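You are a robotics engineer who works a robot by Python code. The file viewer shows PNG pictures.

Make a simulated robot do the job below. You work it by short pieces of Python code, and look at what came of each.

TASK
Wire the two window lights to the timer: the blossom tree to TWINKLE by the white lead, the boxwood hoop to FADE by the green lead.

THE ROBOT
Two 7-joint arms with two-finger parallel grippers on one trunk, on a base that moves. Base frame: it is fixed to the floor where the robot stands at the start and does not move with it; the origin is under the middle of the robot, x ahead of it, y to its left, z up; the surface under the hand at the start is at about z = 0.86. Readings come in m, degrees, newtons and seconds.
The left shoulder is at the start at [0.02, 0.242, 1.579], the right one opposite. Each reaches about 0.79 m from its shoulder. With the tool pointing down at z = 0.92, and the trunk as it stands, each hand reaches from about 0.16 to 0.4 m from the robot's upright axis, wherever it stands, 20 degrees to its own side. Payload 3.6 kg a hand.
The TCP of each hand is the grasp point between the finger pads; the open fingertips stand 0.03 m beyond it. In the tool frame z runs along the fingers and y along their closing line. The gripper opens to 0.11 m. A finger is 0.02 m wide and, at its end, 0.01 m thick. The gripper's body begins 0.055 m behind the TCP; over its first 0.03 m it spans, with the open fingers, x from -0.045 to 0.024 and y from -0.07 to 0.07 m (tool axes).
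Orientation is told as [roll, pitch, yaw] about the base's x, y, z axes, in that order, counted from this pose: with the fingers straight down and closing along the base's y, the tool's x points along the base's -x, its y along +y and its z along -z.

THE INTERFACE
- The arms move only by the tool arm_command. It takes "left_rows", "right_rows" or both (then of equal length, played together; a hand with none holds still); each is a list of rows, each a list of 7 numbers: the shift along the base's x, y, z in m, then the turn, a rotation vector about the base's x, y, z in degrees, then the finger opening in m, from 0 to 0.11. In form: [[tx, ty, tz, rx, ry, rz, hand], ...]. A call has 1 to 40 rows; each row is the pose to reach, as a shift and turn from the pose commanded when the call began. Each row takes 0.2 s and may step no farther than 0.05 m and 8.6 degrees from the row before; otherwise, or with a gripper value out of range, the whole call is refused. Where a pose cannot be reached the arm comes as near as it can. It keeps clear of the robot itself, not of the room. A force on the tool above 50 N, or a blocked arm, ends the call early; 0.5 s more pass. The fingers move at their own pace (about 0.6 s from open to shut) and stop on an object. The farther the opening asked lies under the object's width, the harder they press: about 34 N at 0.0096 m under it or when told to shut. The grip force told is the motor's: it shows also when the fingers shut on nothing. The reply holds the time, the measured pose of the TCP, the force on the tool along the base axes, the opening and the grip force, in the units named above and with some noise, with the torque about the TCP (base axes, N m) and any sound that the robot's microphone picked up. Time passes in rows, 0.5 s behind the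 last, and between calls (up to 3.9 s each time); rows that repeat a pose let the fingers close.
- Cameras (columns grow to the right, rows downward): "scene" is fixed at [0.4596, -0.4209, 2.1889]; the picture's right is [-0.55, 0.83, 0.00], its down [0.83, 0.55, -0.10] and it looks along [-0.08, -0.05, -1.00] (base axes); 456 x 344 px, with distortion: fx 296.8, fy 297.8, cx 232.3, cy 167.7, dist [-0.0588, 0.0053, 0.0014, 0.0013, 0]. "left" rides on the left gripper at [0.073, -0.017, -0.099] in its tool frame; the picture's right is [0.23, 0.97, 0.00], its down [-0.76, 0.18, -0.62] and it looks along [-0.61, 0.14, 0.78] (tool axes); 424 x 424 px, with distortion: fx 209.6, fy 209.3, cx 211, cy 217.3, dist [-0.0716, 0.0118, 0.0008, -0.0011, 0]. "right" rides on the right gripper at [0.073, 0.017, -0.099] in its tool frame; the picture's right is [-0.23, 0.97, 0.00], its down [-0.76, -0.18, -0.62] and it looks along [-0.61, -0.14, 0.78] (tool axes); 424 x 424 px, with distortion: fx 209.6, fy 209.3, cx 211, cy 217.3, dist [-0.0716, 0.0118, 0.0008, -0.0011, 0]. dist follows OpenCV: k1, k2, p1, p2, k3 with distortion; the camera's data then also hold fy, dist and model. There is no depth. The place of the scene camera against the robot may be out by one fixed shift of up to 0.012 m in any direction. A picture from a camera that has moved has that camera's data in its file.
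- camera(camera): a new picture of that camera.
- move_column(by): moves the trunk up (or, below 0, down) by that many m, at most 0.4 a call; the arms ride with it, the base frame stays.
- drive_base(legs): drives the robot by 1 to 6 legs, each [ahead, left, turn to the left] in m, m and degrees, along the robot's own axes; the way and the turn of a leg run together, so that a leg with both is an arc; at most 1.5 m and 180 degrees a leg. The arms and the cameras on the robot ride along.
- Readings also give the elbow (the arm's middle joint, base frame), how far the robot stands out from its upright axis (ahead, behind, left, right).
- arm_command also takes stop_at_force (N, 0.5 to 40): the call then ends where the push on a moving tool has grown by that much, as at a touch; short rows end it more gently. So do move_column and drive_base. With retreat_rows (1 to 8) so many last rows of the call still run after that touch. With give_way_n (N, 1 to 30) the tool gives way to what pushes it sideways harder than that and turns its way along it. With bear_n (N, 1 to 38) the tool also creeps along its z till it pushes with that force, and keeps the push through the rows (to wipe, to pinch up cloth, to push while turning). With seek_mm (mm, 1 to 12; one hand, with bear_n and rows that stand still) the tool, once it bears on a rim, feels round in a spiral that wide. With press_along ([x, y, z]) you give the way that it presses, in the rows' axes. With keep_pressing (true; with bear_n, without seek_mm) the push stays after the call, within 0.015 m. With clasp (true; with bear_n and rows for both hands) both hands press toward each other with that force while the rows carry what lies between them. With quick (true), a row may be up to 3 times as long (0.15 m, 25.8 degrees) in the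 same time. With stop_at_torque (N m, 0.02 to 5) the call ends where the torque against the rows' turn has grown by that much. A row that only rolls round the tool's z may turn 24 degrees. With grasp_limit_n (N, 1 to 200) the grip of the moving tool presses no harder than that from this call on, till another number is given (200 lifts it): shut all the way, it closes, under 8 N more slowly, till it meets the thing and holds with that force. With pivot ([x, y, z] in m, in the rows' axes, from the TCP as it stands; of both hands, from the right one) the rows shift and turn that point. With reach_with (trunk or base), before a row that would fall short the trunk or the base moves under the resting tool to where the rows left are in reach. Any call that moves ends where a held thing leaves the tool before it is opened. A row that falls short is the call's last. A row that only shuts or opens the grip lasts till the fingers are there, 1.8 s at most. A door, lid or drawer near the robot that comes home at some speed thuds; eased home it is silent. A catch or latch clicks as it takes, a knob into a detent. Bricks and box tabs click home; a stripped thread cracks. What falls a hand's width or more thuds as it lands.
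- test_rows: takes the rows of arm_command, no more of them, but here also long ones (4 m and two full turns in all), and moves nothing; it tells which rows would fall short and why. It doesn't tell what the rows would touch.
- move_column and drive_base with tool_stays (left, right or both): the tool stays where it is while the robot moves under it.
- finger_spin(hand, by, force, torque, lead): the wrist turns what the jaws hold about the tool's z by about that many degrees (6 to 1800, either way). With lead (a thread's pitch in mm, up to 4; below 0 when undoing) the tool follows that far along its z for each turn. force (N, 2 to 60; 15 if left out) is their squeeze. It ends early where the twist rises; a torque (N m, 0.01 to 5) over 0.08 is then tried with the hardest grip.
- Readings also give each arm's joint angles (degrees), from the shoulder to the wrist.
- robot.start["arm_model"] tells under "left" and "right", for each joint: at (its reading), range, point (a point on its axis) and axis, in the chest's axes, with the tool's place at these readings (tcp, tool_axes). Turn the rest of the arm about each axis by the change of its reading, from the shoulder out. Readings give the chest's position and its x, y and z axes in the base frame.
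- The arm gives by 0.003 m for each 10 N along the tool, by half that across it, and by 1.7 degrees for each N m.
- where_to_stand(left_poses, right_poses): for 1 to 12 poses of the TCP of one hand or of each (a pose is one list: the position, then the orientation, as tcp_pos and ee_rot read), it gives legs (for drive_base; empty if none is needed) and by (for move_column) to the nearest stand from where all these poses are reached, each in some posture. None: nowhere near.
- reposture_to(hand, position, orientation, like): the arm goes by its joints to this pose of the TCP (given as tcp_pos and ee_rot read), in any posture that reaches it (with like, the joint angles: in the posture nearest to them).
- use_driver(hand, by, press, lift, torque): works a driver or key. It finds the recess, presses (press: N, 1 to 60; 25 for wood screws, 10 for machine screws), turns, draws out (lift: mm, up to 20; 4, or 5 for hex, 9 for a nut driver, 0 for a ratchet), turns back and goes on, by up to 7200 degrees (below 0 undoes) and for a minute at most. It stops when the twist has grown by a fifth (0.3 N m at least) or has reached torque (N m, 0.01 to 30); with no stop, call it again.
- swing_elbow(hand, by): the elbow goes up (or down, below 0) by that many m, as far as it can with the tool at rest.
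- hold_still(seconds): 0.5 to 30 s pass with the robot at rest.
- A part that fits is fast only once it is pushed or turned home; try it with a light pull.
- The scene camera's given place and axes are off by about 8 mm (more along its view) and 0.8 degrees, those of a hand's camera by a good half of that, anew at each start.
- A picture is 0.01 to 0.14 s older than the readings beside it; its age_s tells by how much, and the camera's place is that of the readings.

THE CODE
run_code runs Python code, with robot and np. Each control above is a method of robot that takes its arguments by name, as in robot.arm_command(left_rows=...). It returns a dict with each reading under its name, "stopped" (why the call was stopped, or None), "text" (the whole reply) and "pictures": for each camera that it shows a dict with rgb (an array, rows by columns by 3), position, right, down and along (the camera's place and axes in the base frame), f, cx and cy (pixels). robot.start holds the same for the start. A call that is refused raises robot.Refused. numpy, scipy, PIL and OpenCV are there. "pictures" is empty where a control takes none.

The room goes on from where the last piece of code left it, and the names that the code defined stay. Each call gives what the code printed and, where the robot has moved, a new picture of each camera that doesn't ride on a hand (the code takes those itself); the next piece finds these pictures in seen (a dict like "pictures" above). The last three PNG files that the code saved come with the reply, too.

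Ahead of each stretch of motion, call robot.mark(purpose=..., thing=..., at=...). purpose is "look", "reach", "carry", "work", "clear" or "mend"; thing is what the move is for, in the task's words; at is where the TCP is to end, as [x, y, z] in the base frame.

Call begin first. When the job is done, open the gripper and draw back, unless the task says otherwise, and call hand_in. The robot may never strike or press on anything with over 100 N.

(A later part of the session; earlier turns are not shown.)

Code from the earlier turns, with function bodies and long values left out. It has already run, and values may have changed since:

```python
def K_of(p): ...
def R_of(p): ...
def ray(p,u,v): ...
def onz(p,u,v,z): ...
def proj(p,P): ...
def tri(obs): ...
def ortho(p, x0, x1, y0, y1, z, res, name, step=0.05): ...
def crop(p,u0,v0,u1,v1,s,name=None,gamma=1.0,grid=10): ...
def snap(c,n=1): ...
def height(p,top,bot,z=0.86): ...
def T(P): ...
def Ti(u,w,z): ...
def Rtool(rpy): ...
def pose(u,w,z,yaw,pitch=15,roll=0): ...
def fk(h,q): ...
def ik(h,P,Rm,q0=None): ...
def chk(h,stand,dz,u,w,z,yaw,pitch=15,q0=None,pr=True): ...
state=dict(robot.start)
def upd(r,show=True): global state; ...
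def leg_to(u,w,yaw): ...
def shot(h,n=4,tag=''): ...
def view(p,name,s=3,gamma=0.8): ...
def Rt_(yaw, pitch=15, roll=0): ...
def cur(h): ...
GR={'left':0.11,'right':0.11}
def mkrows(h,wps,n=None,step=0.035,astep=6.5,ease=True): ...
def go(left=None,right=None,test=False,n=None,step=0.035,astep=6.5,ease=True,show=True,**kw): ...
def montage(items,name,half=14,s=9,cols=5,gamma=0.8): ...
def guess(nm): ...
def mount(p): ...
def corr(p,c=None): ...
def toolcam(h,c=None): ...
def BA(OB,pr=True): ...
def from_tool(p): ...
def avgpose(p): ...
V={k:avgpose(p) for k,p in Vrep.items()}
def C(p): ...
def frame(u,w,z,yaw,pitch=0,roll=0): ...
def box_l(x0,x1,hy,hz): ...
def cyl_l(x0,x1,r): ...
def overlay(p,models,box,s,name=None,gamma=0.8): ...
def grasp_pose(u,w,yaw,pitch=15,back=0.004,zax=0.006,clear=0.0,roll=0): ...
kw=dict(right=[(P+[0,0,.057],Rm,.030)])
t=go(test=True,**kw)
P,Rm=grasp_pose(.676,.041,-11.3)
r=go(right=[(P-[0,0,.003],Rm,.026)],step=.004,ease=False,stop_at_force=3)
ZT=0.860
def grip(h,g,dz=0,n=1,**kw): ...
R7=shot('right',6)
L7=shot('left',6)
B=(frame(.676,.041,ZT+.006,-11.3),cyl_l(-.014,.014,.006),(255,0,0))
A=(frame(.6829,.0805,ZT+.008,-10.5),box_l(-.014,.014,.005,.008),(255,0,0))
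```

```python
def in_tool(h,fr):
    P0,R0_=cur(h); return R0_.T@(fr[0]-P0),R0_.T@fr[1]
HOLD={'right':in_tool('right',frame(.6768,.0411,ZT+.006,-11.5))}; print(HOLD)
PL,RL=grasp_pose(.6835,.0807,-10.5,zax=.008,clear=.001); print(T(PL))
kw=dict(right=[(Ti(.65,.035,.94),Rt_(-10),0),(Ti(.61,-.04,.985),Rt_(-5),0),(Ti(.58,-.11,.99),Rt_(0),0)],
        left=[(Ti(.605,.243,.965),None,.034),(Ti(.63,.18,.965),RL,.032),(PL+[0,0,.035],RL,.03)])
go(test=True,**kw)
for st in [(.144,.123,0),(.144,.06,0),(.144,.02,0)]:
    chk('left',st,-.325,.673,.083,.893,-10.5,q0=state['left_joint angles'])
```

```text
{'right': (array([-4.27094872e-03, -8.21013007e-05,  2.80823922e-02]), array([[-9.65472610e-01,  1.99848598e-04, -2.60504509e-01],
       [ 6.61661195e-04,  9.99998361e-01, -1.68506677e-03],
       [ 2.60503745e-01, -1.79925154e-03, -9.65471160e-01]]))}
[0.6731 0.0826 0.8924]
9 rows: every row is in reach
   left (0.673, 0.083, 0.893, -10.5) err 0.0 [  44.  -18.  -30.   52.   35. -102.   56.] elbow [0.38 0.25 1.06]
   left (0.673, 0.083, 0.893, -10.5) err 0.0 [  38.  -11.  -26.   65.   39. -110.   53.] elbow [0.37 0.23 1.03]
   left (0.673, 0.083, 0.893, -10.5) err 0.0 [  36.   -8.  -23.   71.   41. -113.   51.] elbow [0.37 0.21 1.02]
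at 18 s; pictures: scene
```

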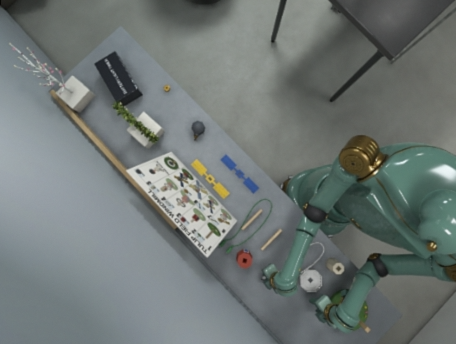

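```python
robot.mark(purpose='reach',thing='white lead, flat plug',at=list(map(float,PL)))
go(step=.025,**kw)
R8=shot('right',6);L8=shot('left',6)
def held(h,p=None):
    P0,R0_=cur(h); return P0+R0_@HOLD[h][0],R0_@HOLD[h][1]
B=(held('right'),cyl_l(-.014,.014,.006)+cyl_l(.014,.024,.00275),(255,0,0))
overlay(C(R8),[A,B],(0,0,424,300),3,'c1.png'); overlay(C(L8),[A,B],(0,0,424,300),3,'c2.png'); overlay(C(L8),[A],(150,120,270,220),9,'c3.png')
```

```text
t 20.6 stopped: None
  left T [0.6721 0.0825 0.9283] rot [0.0, -15.1, np.float64(-10.7)] F [-0.2  0.3  0.1] M [0.05, -0.02, 0.0] grip 0.0304 0.1 q [  52  -15  -36   58   46 -111   64] elb [0.4  0.27 1.07]
  right T [ 0.5787 -0.1103  0.9918] rot [-0.1, -15.2, np.float64(0.1)] F [-0.3 -0.3 -0.2] M [-0.02, -0.03, 0.0] grip 0.0114 34.0 q [ 33  20 -18 114 133 163 134] elb [ 0.32 -0.22  1.  ]
  base [0.1107 0.1203] -0.1 chest [0.1441 0.1241 1.2555] ax [0.0915, -0.0206, 0.9956] out [0.593, 0.309, 0.307, 0.409] travel [-0.367, 0.396]
  extra {"left joints allow a turn about the tool's z of": [250.0, -60.0], "right joints allow a turn about the tool's z of": [40.0, -330.0]}
at 21 s; pictures: scene, c1.png, c2.png, c3.png
```

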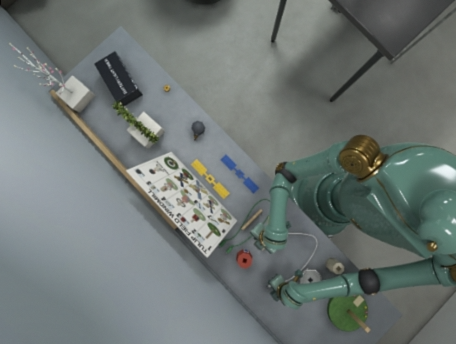

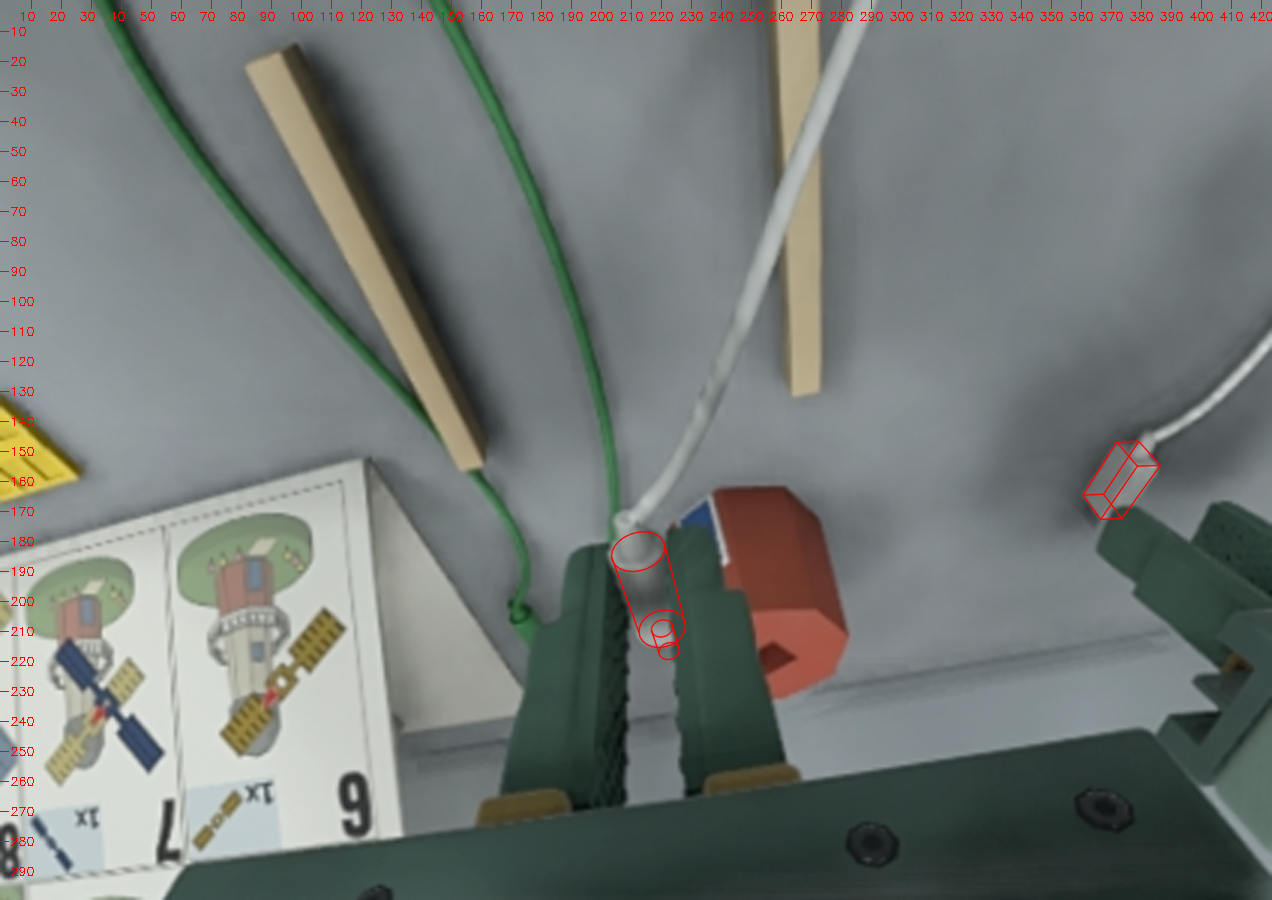

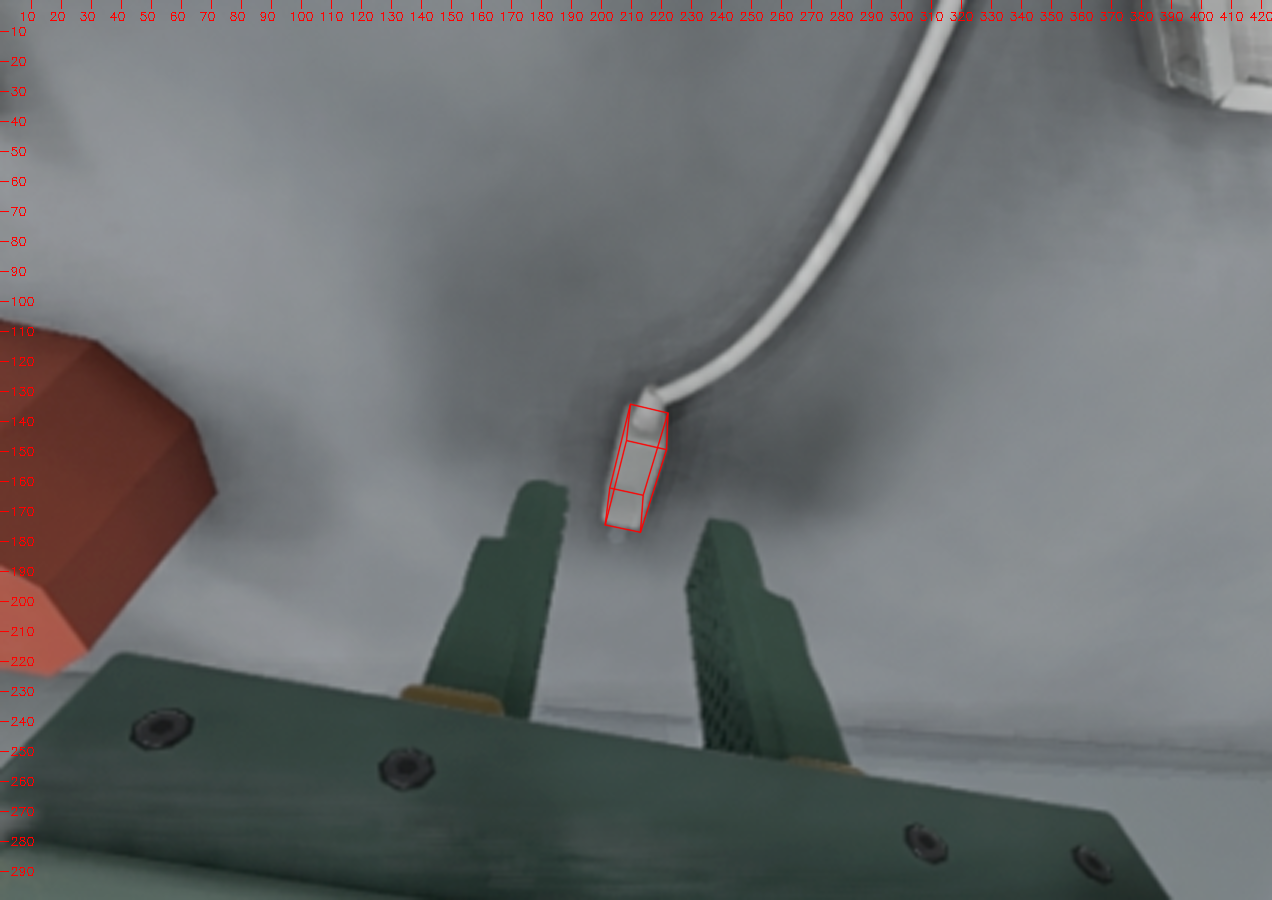

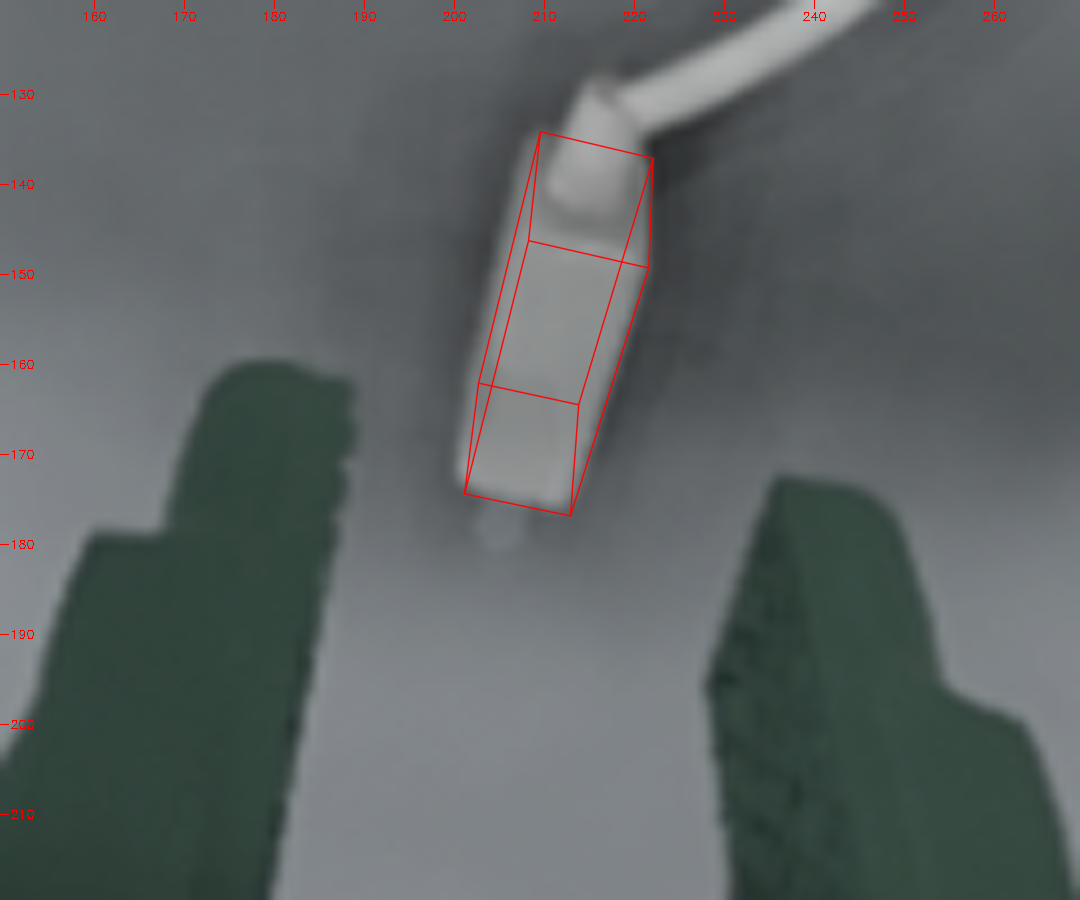

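```python
PL,RL=grasp_pose(.6829,.0803,-10.5,zax=.008,clear=.0012)
go(left=[(PL+[0,0,.012],RL,.028),(PL,RL,.024)],step=.012)
print(T(PL))
if state['stopped'] is None and abs(state['left_wrist_force'][2])<3:
    grip('left',0.0,0,3)
    L9=shot('left',6);R9=shot('right',6)
    A=(frame(.6829,.0803,ZT+.008,-10.5),box_l(-.014,.014,.005,.008)+box_l(.014,.026,.00225,.006),(255,0,0))
    overlay(C(L9),[A],(150,140,270,240),9,'c1.png');overlay(C(R9),[A],(330,120,424,200),10,'c2.png')
```

```text
t 22.3 stopped: None
  left T [0.6734 0.0824 0.893 ] rot [0.1, -14.9, np.float64(-10.4)] F [1.2 0.2 0.8] M [-0.03, 0.02, -0.01] grip 0.0245 0.1 q [  52  -15  -38   52   43 -102   61] elb [0.4  0.27 1.07]
  right T [ 0.5787 -0.1105  0.9917] rot [-0.1, -15.2, np.float64(0.1)] F [0.3 0.8 0.1] M [0.04, 0.0, -0.03] grip 0.0114 34.3 q [ 33  20 -18 114 133 163 134] elb [ 0.32 -0.22  1.  ]
  base [0.1107 0.1203] -0.1 chest [0.1442 0.1238 1.2555] ax [0.0915, -0.0208, 0.9956] out [0.594, 0.309, 0.307, 0.409] travel [-0.367, 0.396]
  extra {"left joints allow a turn about the tool's z of": [240.0, -70.0]}
[0.6725 0.0822 0.8926]
t 23.2 stopped: None
  left T [0.6739 0.0823 0.8934] rot [0.1, -14.9, np.float64(-10.4)] F [ 0.3 -0.1  0. ] M [0.04, -0.01, 0.0] grip 0.0095 33.9 q [  52  -15  -38   52   43 -102   60] elb [0.4  0.27 1.06]
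  right T [ 0.5787 -0.1106  0.9917] rot [-0.1, -15.2, np.float64(0.1)] F [-0.2  0.8 -0.1] M [0.0, 0.02, 0.01] grip 0.0114 33.4 q [ 33  20 -18 114 133 163 134] elb [ 0.32 -0.22  1.  ]
  base [0.1107 0.1203] -0.1 chest [0.1441 0.1238 1.2555] ax [0.0914, -0.0209, 0.9956] out [0.595, 0.309, 0.307, 0.409] travel [-0.367, 0.396]
  extra {'left_mean force': [0.08, 0.27, 0.21], 'right_mean force': [-0.05, 0.13, -0.61], "left joints allow a turn about the tool's z of": [240.0, -70.0]}
at 23 s; pictures: scene, c1.png, c2.png
```

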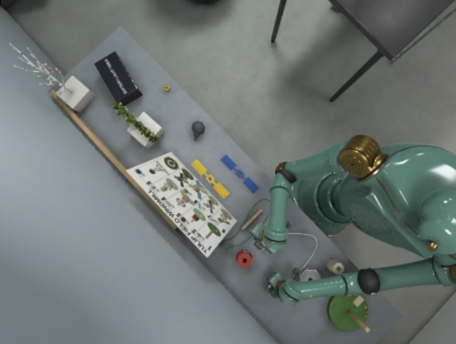

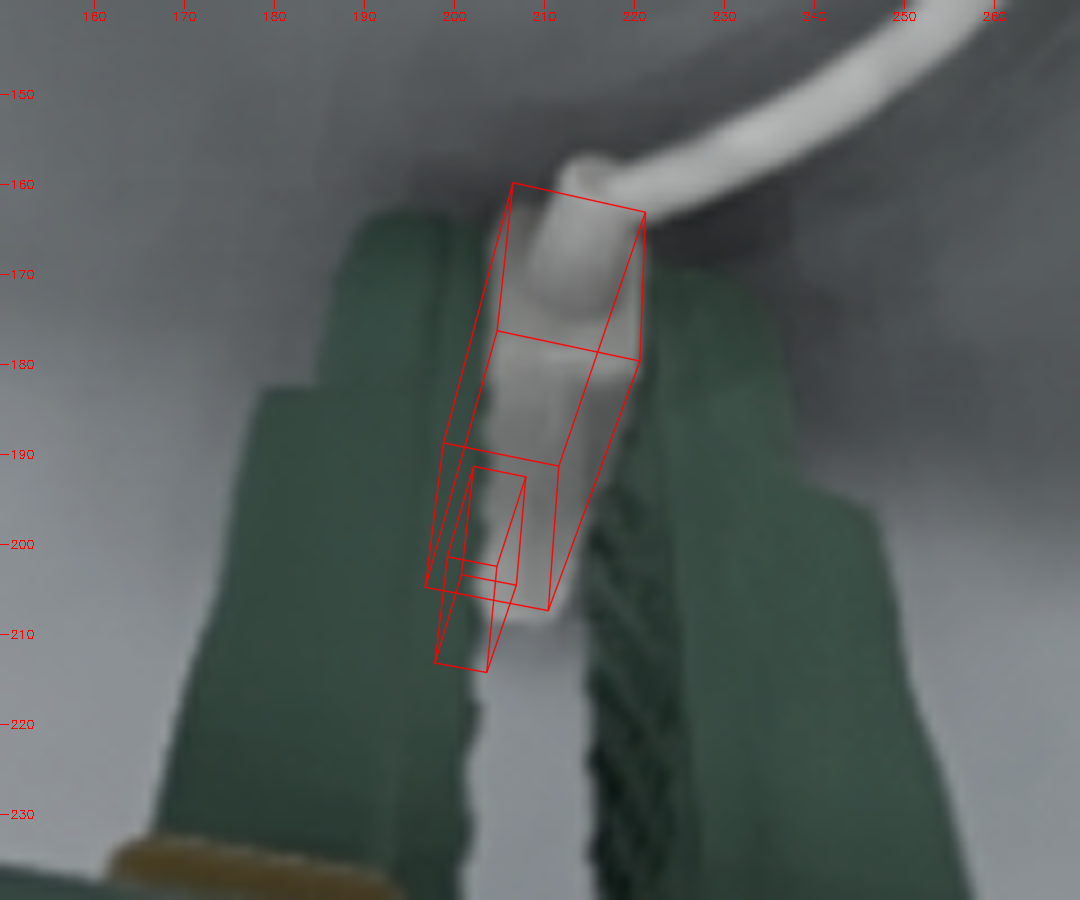

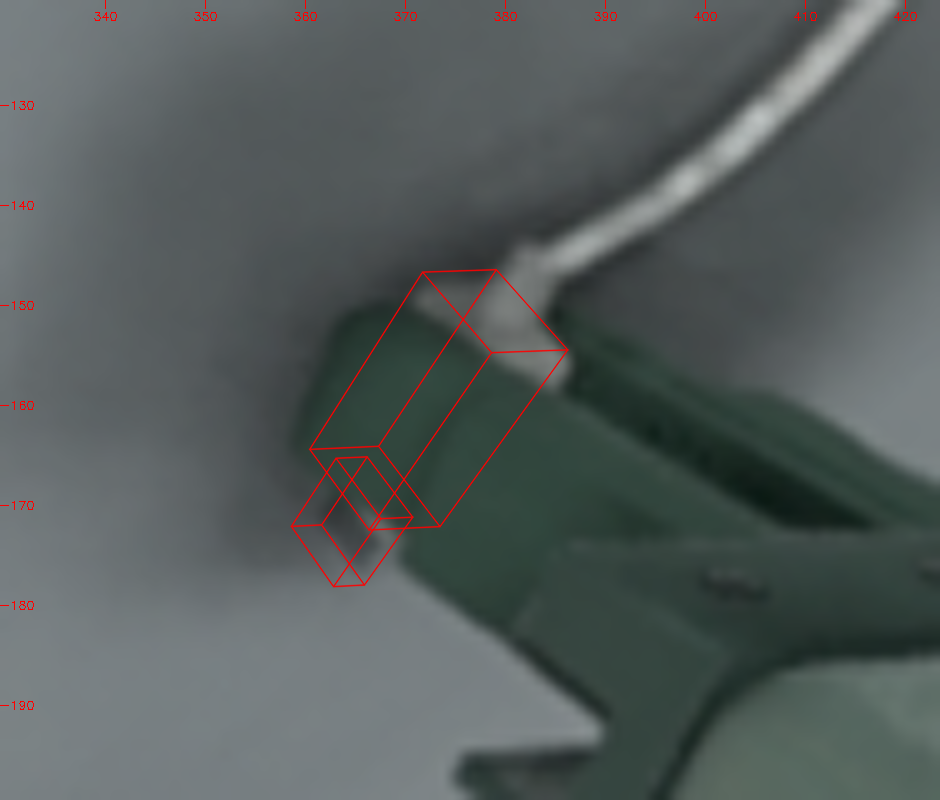

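```python
HOLD['left']=in_tool('left',frame(.6845,.0803,ZT+.008,-10.4)); print(HOLD['left'])
robot.mark(purpose='carry',thing='white lead',at=list(map(float,Ti(.58,.10,1.25))))
kw=dict(left=[(Ti(.66,.08,.935),Rt_(-10),0),(Ti(.585,.10,.99),Rt_(-5),0)])
t=go(test=True,**kw)
if 'every row' in t:
    go(step=.025,**kw)
    upd(robot.move_column(by=0.26))
    La=shot('left');Ra=shot('right')
    crop(La,0,0,424,300,3,'c1.png',0.8,20);crop(Ra,0,0,424,300,3,'c2.png',0.8,20)
```

```text
(array([-0.00394468, -0.00012958,  0.02733318]), array([[-9.66376059e-01,  2.00035607e-04, -2.57132793e-01],
       [-2.41785852e-04,  9.99998548e-01,  1.68664358e-03],
       [ 2.57132757e-01,  1.69210305e-03, -9.66374607e-01]]))
6 rows: every row is in reach
t 25.3 stopped: None
  left T [0.5849 0.0993 0.9891] rot [-0.1, -15.1, np.float64(-5.0)] F [-0.2 -0.  -0.9] M [0.03, 0.01, 0.05] grip 0.0095 33.8 q [  44  -10  -41   91   73 -152  104] elb [0.37 0.29 1.03]
  right T [ 0.5786 -0.1105  0.9918] rot [-0.1, -15.2, np.float64(0.1)] F [ 0.4 -0.3  0.6] M [-0.06, 0.02, -0.02] grip 0.0114 34.2 q [ 33  20 -18 114 133 163 134] elb [ 0.32 -0.22  1.  ]
  base [0.1107 0.1203] -0.1 chest [0.144  0.124  1.2551] ax [0.0916, -0.0207, 0.9956] out [0.505, 0.309, 0.303, 0.41] travel [-0.367, 0.396]
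  extra {"left joints allow a turn about the tool's z of": [280.0, -40.0]}
t 29.0 stopped: None
  left T [0.585  0.0981 1.2477] rot [0.0, -15.1, np.float64(-5.0)] F [-0.1 -0.2 -0.8] M [-0.01, 0.02, -0.01] grip 0.0095 34.7 q [  46   -7  -45   83   73 -140   98] elb [0.37 0.31 1.31]
  right T [ 0.5788 -0.1102  1.2489] rot [-0.1, -15.2, np.float64(-0.0)] F [-0.2 -0.4 -0.8] M [0.0, 0.01, -0.01] grip 0.0114 33.7 q [ 30  11 -11 106 121 164 121] elb [ 0.3  -0.17  1.26]
  base [0.1107 0.1203] -0.1 chest [0.1112 0.123  1.5117] ax [0.0051, -0.0015, 1.0] out [0.505, 0.309, 0.302, 0.354] travel [-0.627, 0.136]
at 29 s; pictures: scene, c1.png, c2.png
```

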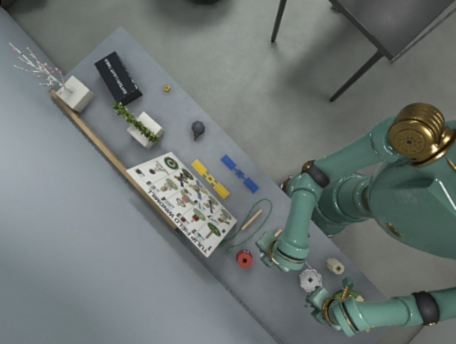

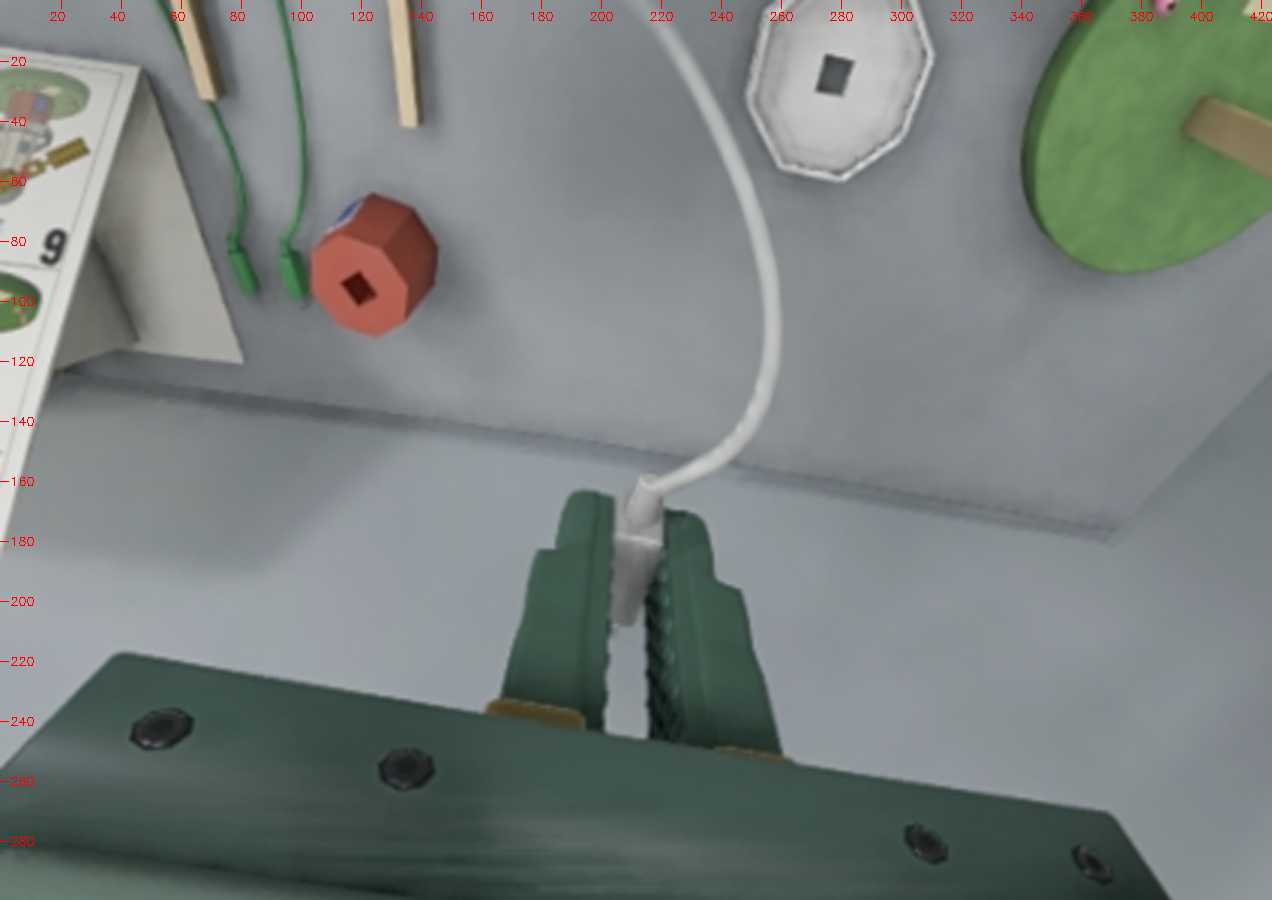

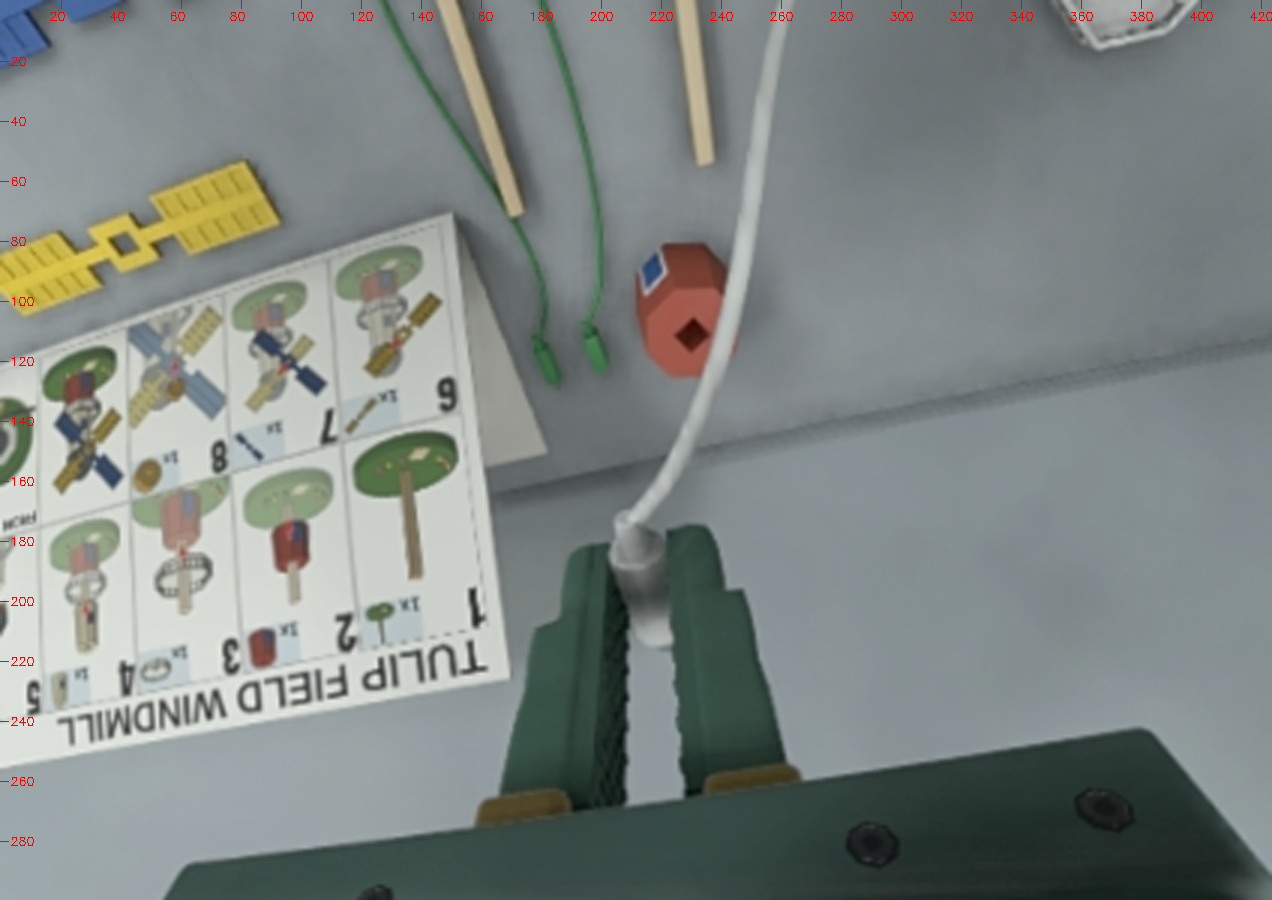

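```python
robot.mark(purpose='carry',thing='white lead to the blossom tree',at=list(map(float,Ti(.48,-1.2,1.25))))
lg=leg_to(.01,-.97,0); print(lg)
upd(robot.drive_base(legs=[lg]))
Lb=shot('left',6);Rb=shot('right',6)
view(Lb,'c1.png');view(Rb,'c2.png')
```

```text
[-0.09967339817657557, -1.0904247416558999, 0.111859974997909]
t 37.4 stopped: None
  left T [ 0.4823 -0.9978  1.2484] rot [0.0, -15.1, np.float64(-5.0)] F [-0.4 -0.5 -0.7] M [0.01, 0.01, 0.01] grip 0.0095 33.6 q [  46   -7  -45   84   73 -140   98] elb [ 0.27 -0.79  1.31]
  right T [ 0.4771 -1.2059  1.2506] rot [0.0, -15.2, np.float64(0.1)] F [ 1.   0.5 -0.2] M [0.02, 0.01, 0.01] grip 0.0114 33.8 q [ 30  11 -11 106 121 164 121] elb [ 0.21 -1.27  1.26]
  base [ 0.0042 -0.9753] 0.1 chest [ 0.0099 -0.9745  1.5115] ax [0.0047, -0.0014, 1.0] out [0.504, 0.316, 0.301, 0.355] travel [-0.625, 0.138]
at 37 s; pictures: scene, c1.png, c2.png
```

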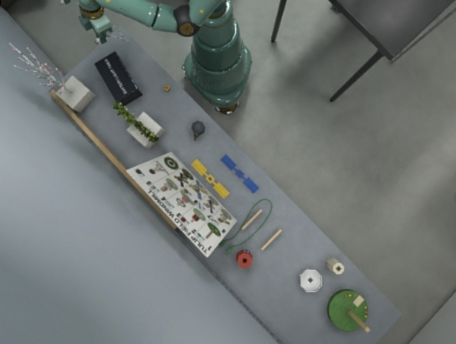

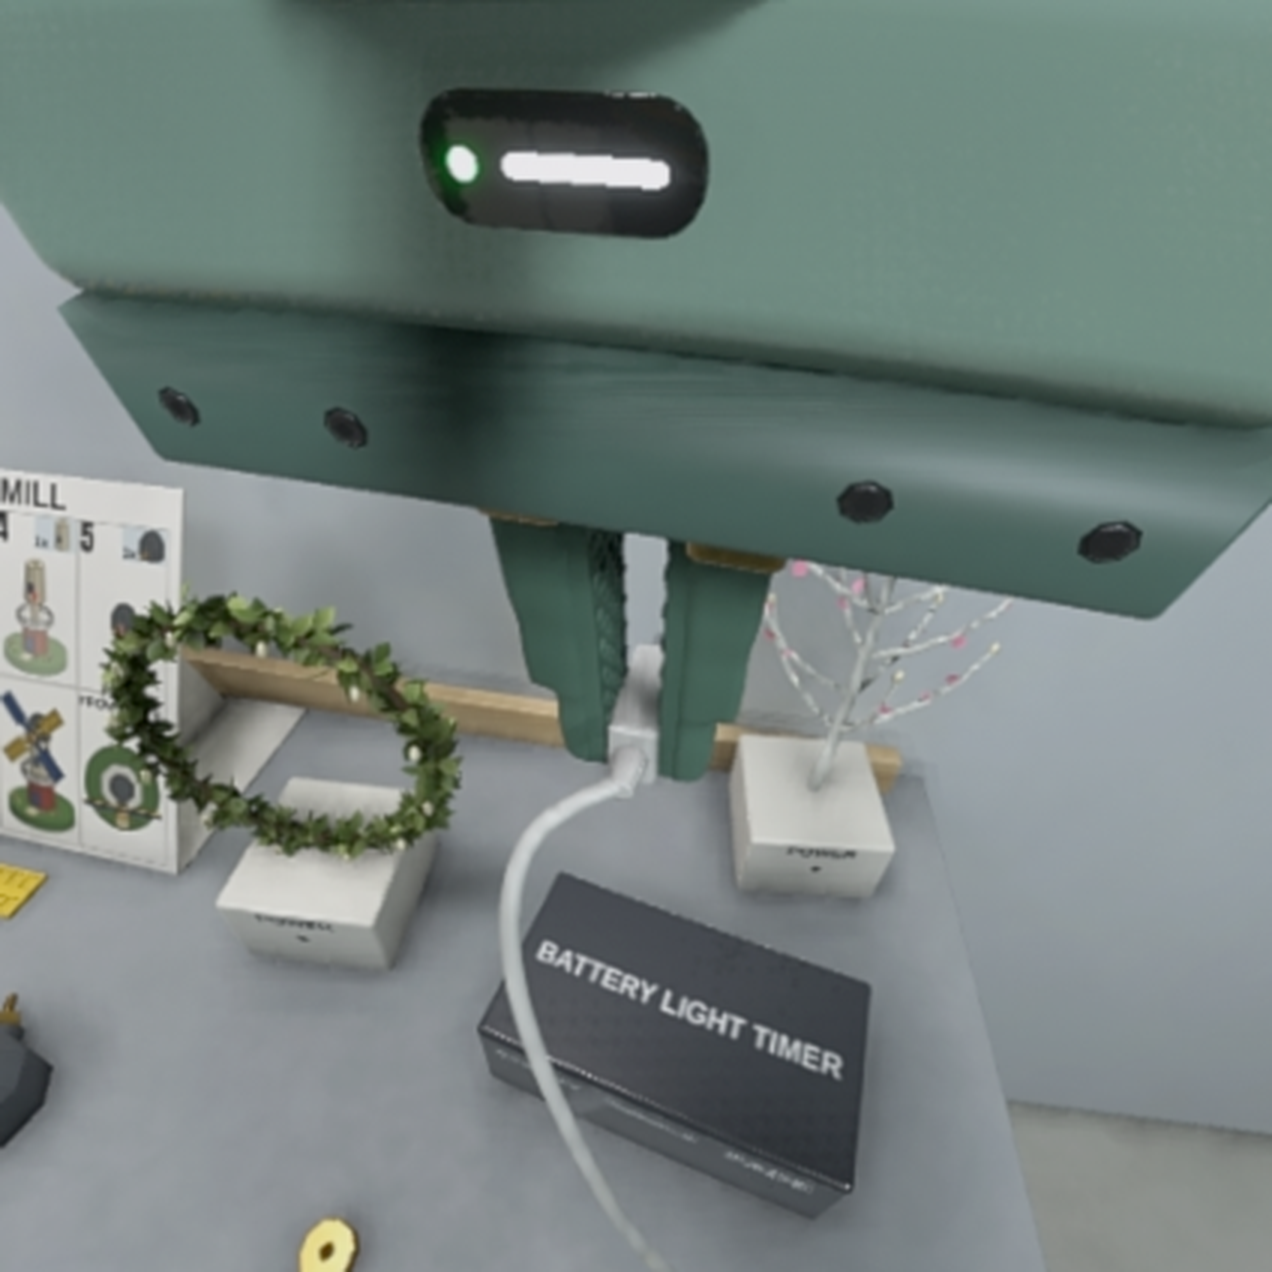

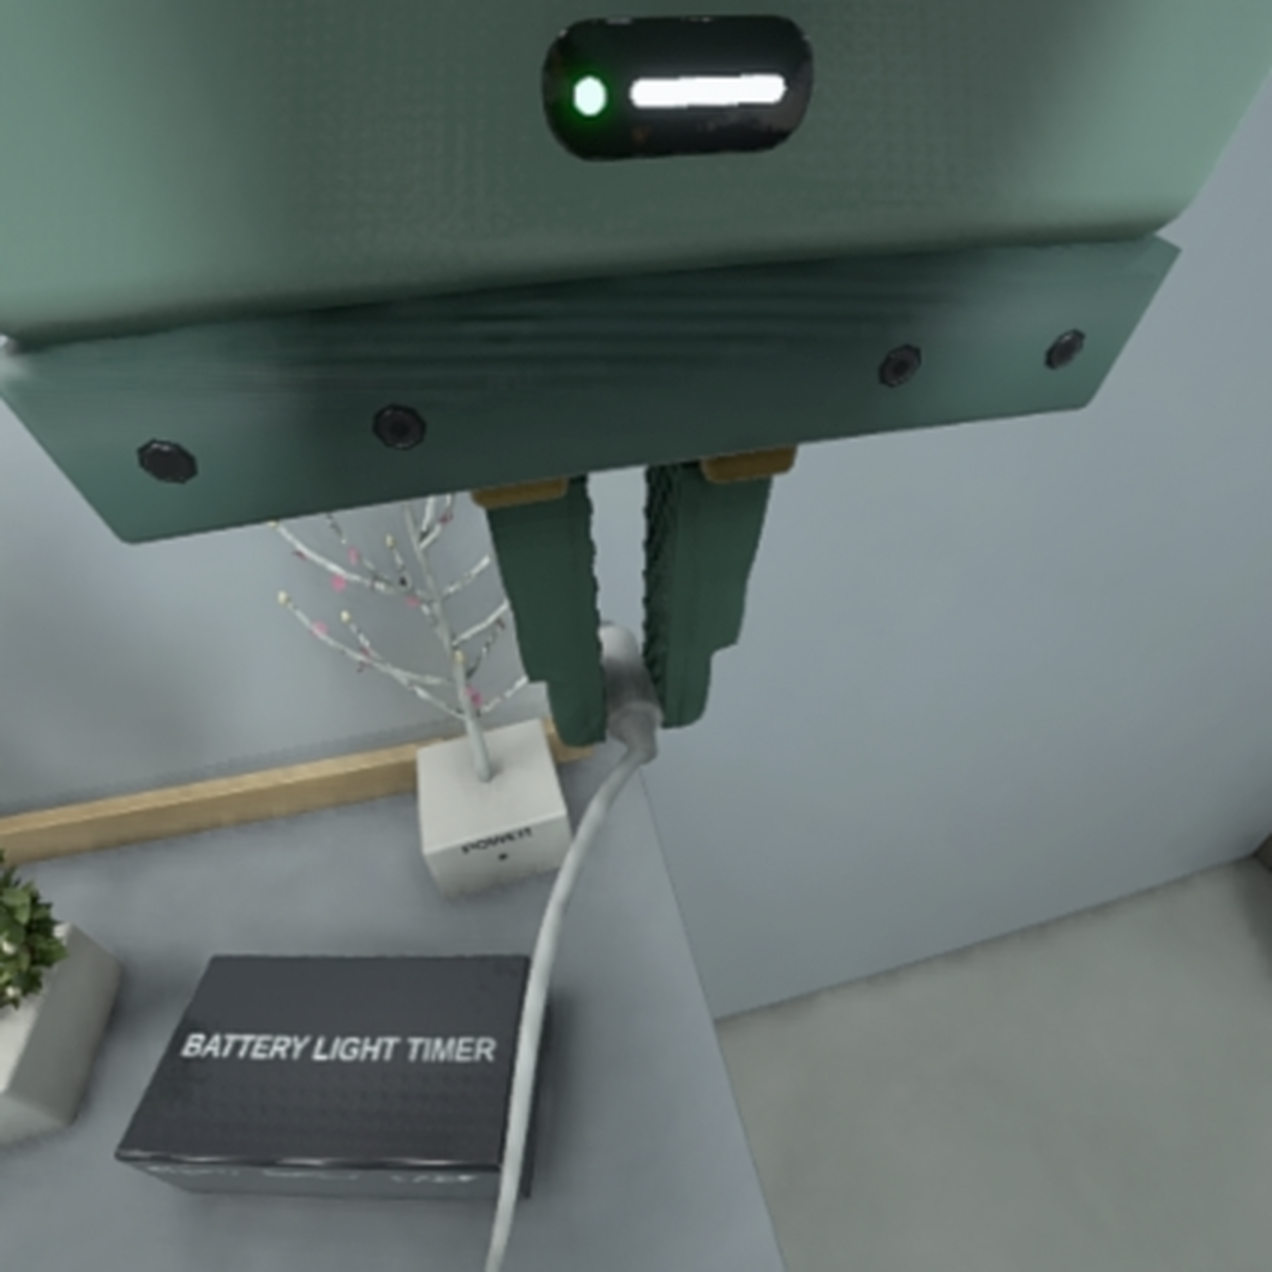

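```python
upd(robot.move_column(by=-0.2))
Lc=shot('left',8);Rc=shot('right',8)
view(Lc,'c1.png',gamma=.6);view(Rc,'c2.png',gamma=.6)
```

```text
t 40.5 stopped: None
  left T [ 0.4825 -0.9958  1.0496] rot [0.0, -15.1, np.float64(-5.0)] F [-0.8  0.5  0.3] M [0.0, 0.01, 0.02] grip 0.0095 34.1 q [  46   -7  -44   89   75 -147  103] elb [ 0.27 -0.79  1.1 ]
  right T [ 0.4771 -1.2066  1.0512] rot [-0.1, -15.3, np.float64(0.1)] F [ 0.3 -0.5 -0.1] M [0.03, 0.0, 0.05] grip 0.0114 34.0 q [ 32  18 -16 111 130 163 130] elb [ 0.21 -1.3   1.06]
  base [ 0.0041 -0.9752] 0.1 chest [ 0.0289 -0.9719  1.3127] ax [0.057, -0.0129, 0.9983] out [0.504, 0.316, 0.301, 0.393] travel [-0.425, 0.338]
at 40 s; pictures: scene, c1.png, c2.png
```

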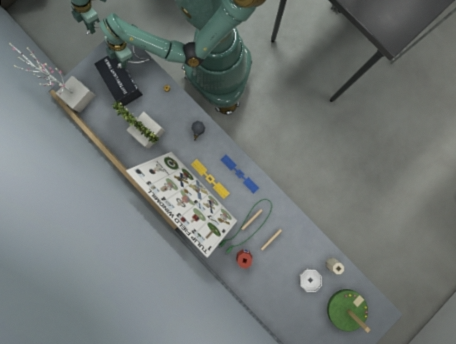

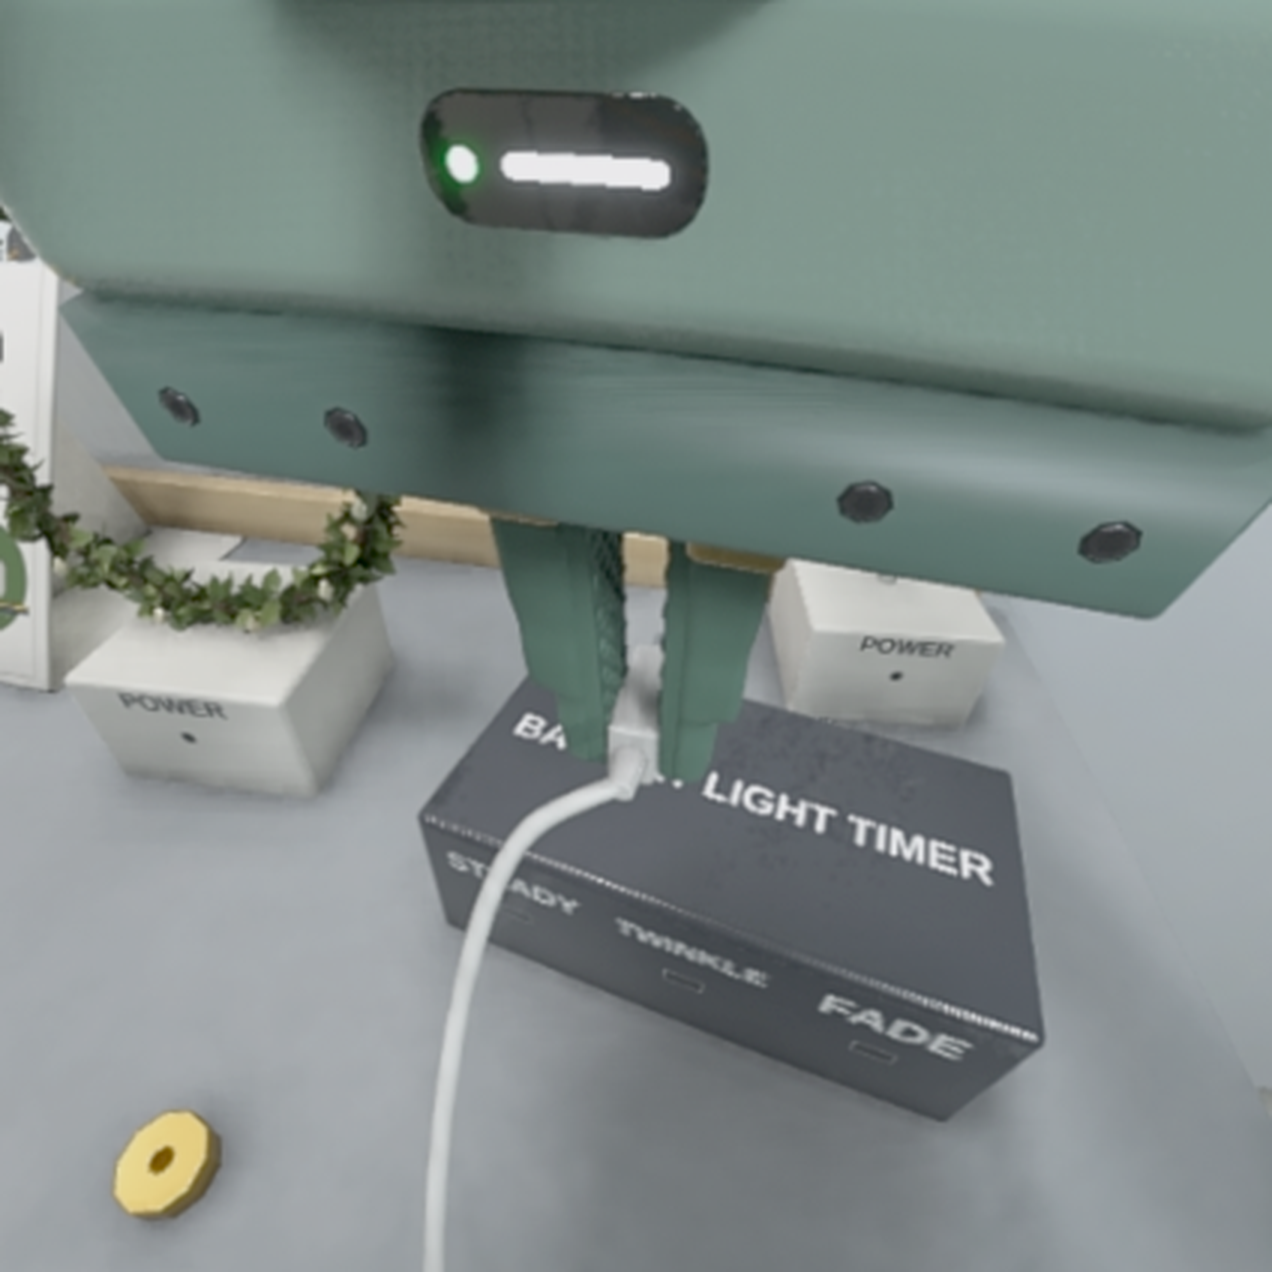

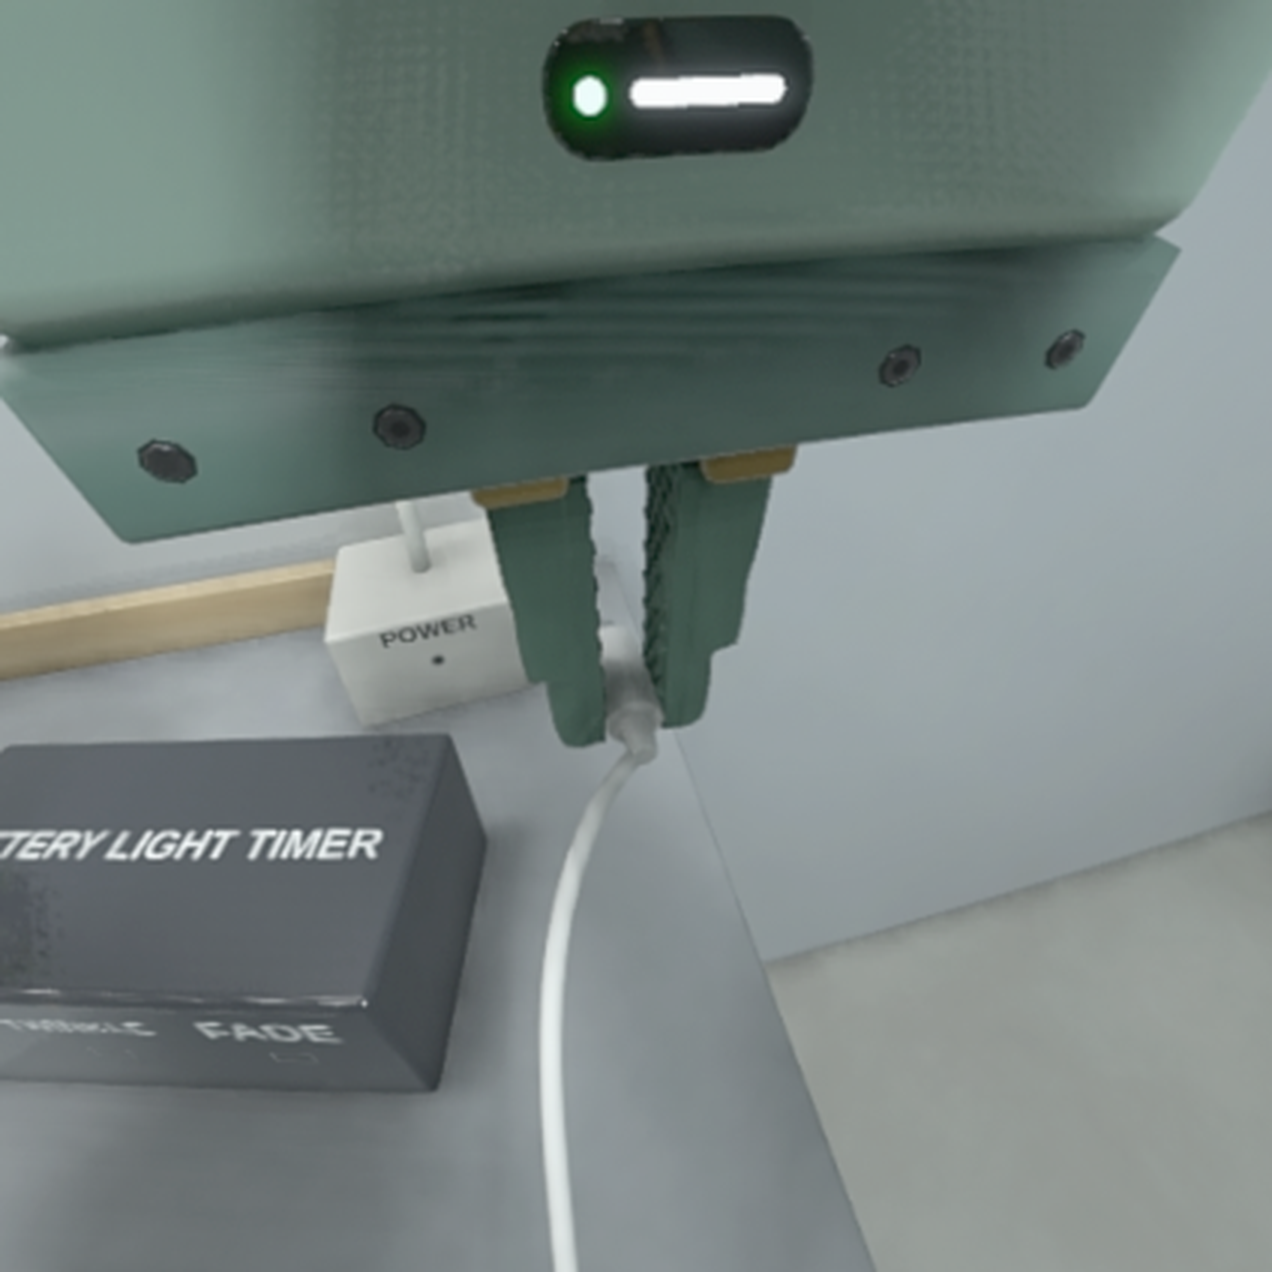

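```python
def un(x,y): return (423-((x+.5)/3-.5),423-((y+.5)/3-.5))
V.update({k:avgpose(p) for k,p in dict(Lb=Lb,Rb=Rb,Lc=Lc,Rc=Rc).items()})
OB2={'tFR':dict(Lb=un(850,1188),Rb=un(531,1166),Lc=un(1043,1040),Rc=un(366,1004)),
'tFL':dict(Lb=un(479,1028),Rb=un(116,1156),Lc=un(420,817)),
'tBR':dict(Lb=un(871,986),Lc=un(1010,773),Rc=un(449,734)),
'tBL':dict(Lb=un(561,873),Rb=un(213,956),Rc=un(9,745)),
'tFRb':dict(Lb=un(815,1217),Lc=un(945,1120),Rc=un(437,1091)),
'trS':dict(Lb=un(815.5,869),Rb=un(502.5,856),Lc=un(895.5,676),Rc=un(437.5,660)),
'trFL':dict(Lb=un(749,843),Rb=un(424,853),Lc=un(815,629),Rc=un(326,640)),
'trFR':dict(Lb=un(893,849),Rb=un(566,814),Lc=un(1004,641)),
'hS':dict(Lb=un(302,938),Lc=un(188.5,737)),
'hFL':dict(Lb=un(217,904),Lc=un(66,680)),'hFR':dict(Lb=un(373,925),Lc=un(284,703)),
'nut':dict(Lb=un(326,1251),Lc=un(161,1160),S0=(166.3,87.5))}
del OB2['tFR']['Rb']
for n,o in OB2.items():
    X,res=tri([(corr(V[k]),*uv) for k,uv in o.items()]); print(n,T(X),[r.tolist() for r in res])
montage([(n+k,V[k],uv) for n,o in OB2.items() for k,uv in o.items()],'c1.png',half=10,s=10,cols=7,gamma=.6)
```

```text
tFR [ 0.4695 -1.1208  0.9374] [[0.2, -0.4], [-0.0, 0.0], [-0.2, 0.7]]
tFL [ 0.5126 -0.9201  0.9372] [[0.3, -0.0], [-0.1, -0.3], [-0.4, 0.5]]
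tBR [ 0.5722 -1.1439  0.9374] [[0.4, 0.2], [-0.6, -0.3], [-0.1, 0.0]]
tBL [ 0.6148 -0.9437  0.9392] [[0.0, 0.3], [-0.1, -0.4], [0.1, 0.1]]
tFRb [ 0.4692 -1.1214  0.8606] [[0.5, -0.4], [-0.5, -0.1], [-0.3, 0.8]]
trS [ 0.6736 -1.1267  0.899 ] [[0.3, 0.1], [-0.1, -0.2], [-0.3, 0.1], [-0.1, 0.1]]
trFL [ 0.6705 -1.0733  0.9267] [[-0.7, 0.6], [0.3, -0.4], [0.3, 0.1], [0.0, -0.6]]
trFR [ 0.681  -1.1799  0.9264] [[-0.2, -0.1], [0.3, 0.4], [-0.1, -0.4]]
hS [ 0.5556 -0.7777  0.9002] [[0.0, -0.0], [-0.1, 0.0]]
hFL [ 0.5534 -0.7264  0.9288] [[0.2, -0.1], [-0.3, 0.1]]
hFR [ 0.562  -0.8326  0.9278] [[-0.2, 0.1], [0.2, -0.1]]
nut [ 0.412  -0.8654  0.8802] [[-0.2, -0.3], [0.4, 0.3], [-0.0, 0.0]]
at 40 s; pictures: c1.png
```

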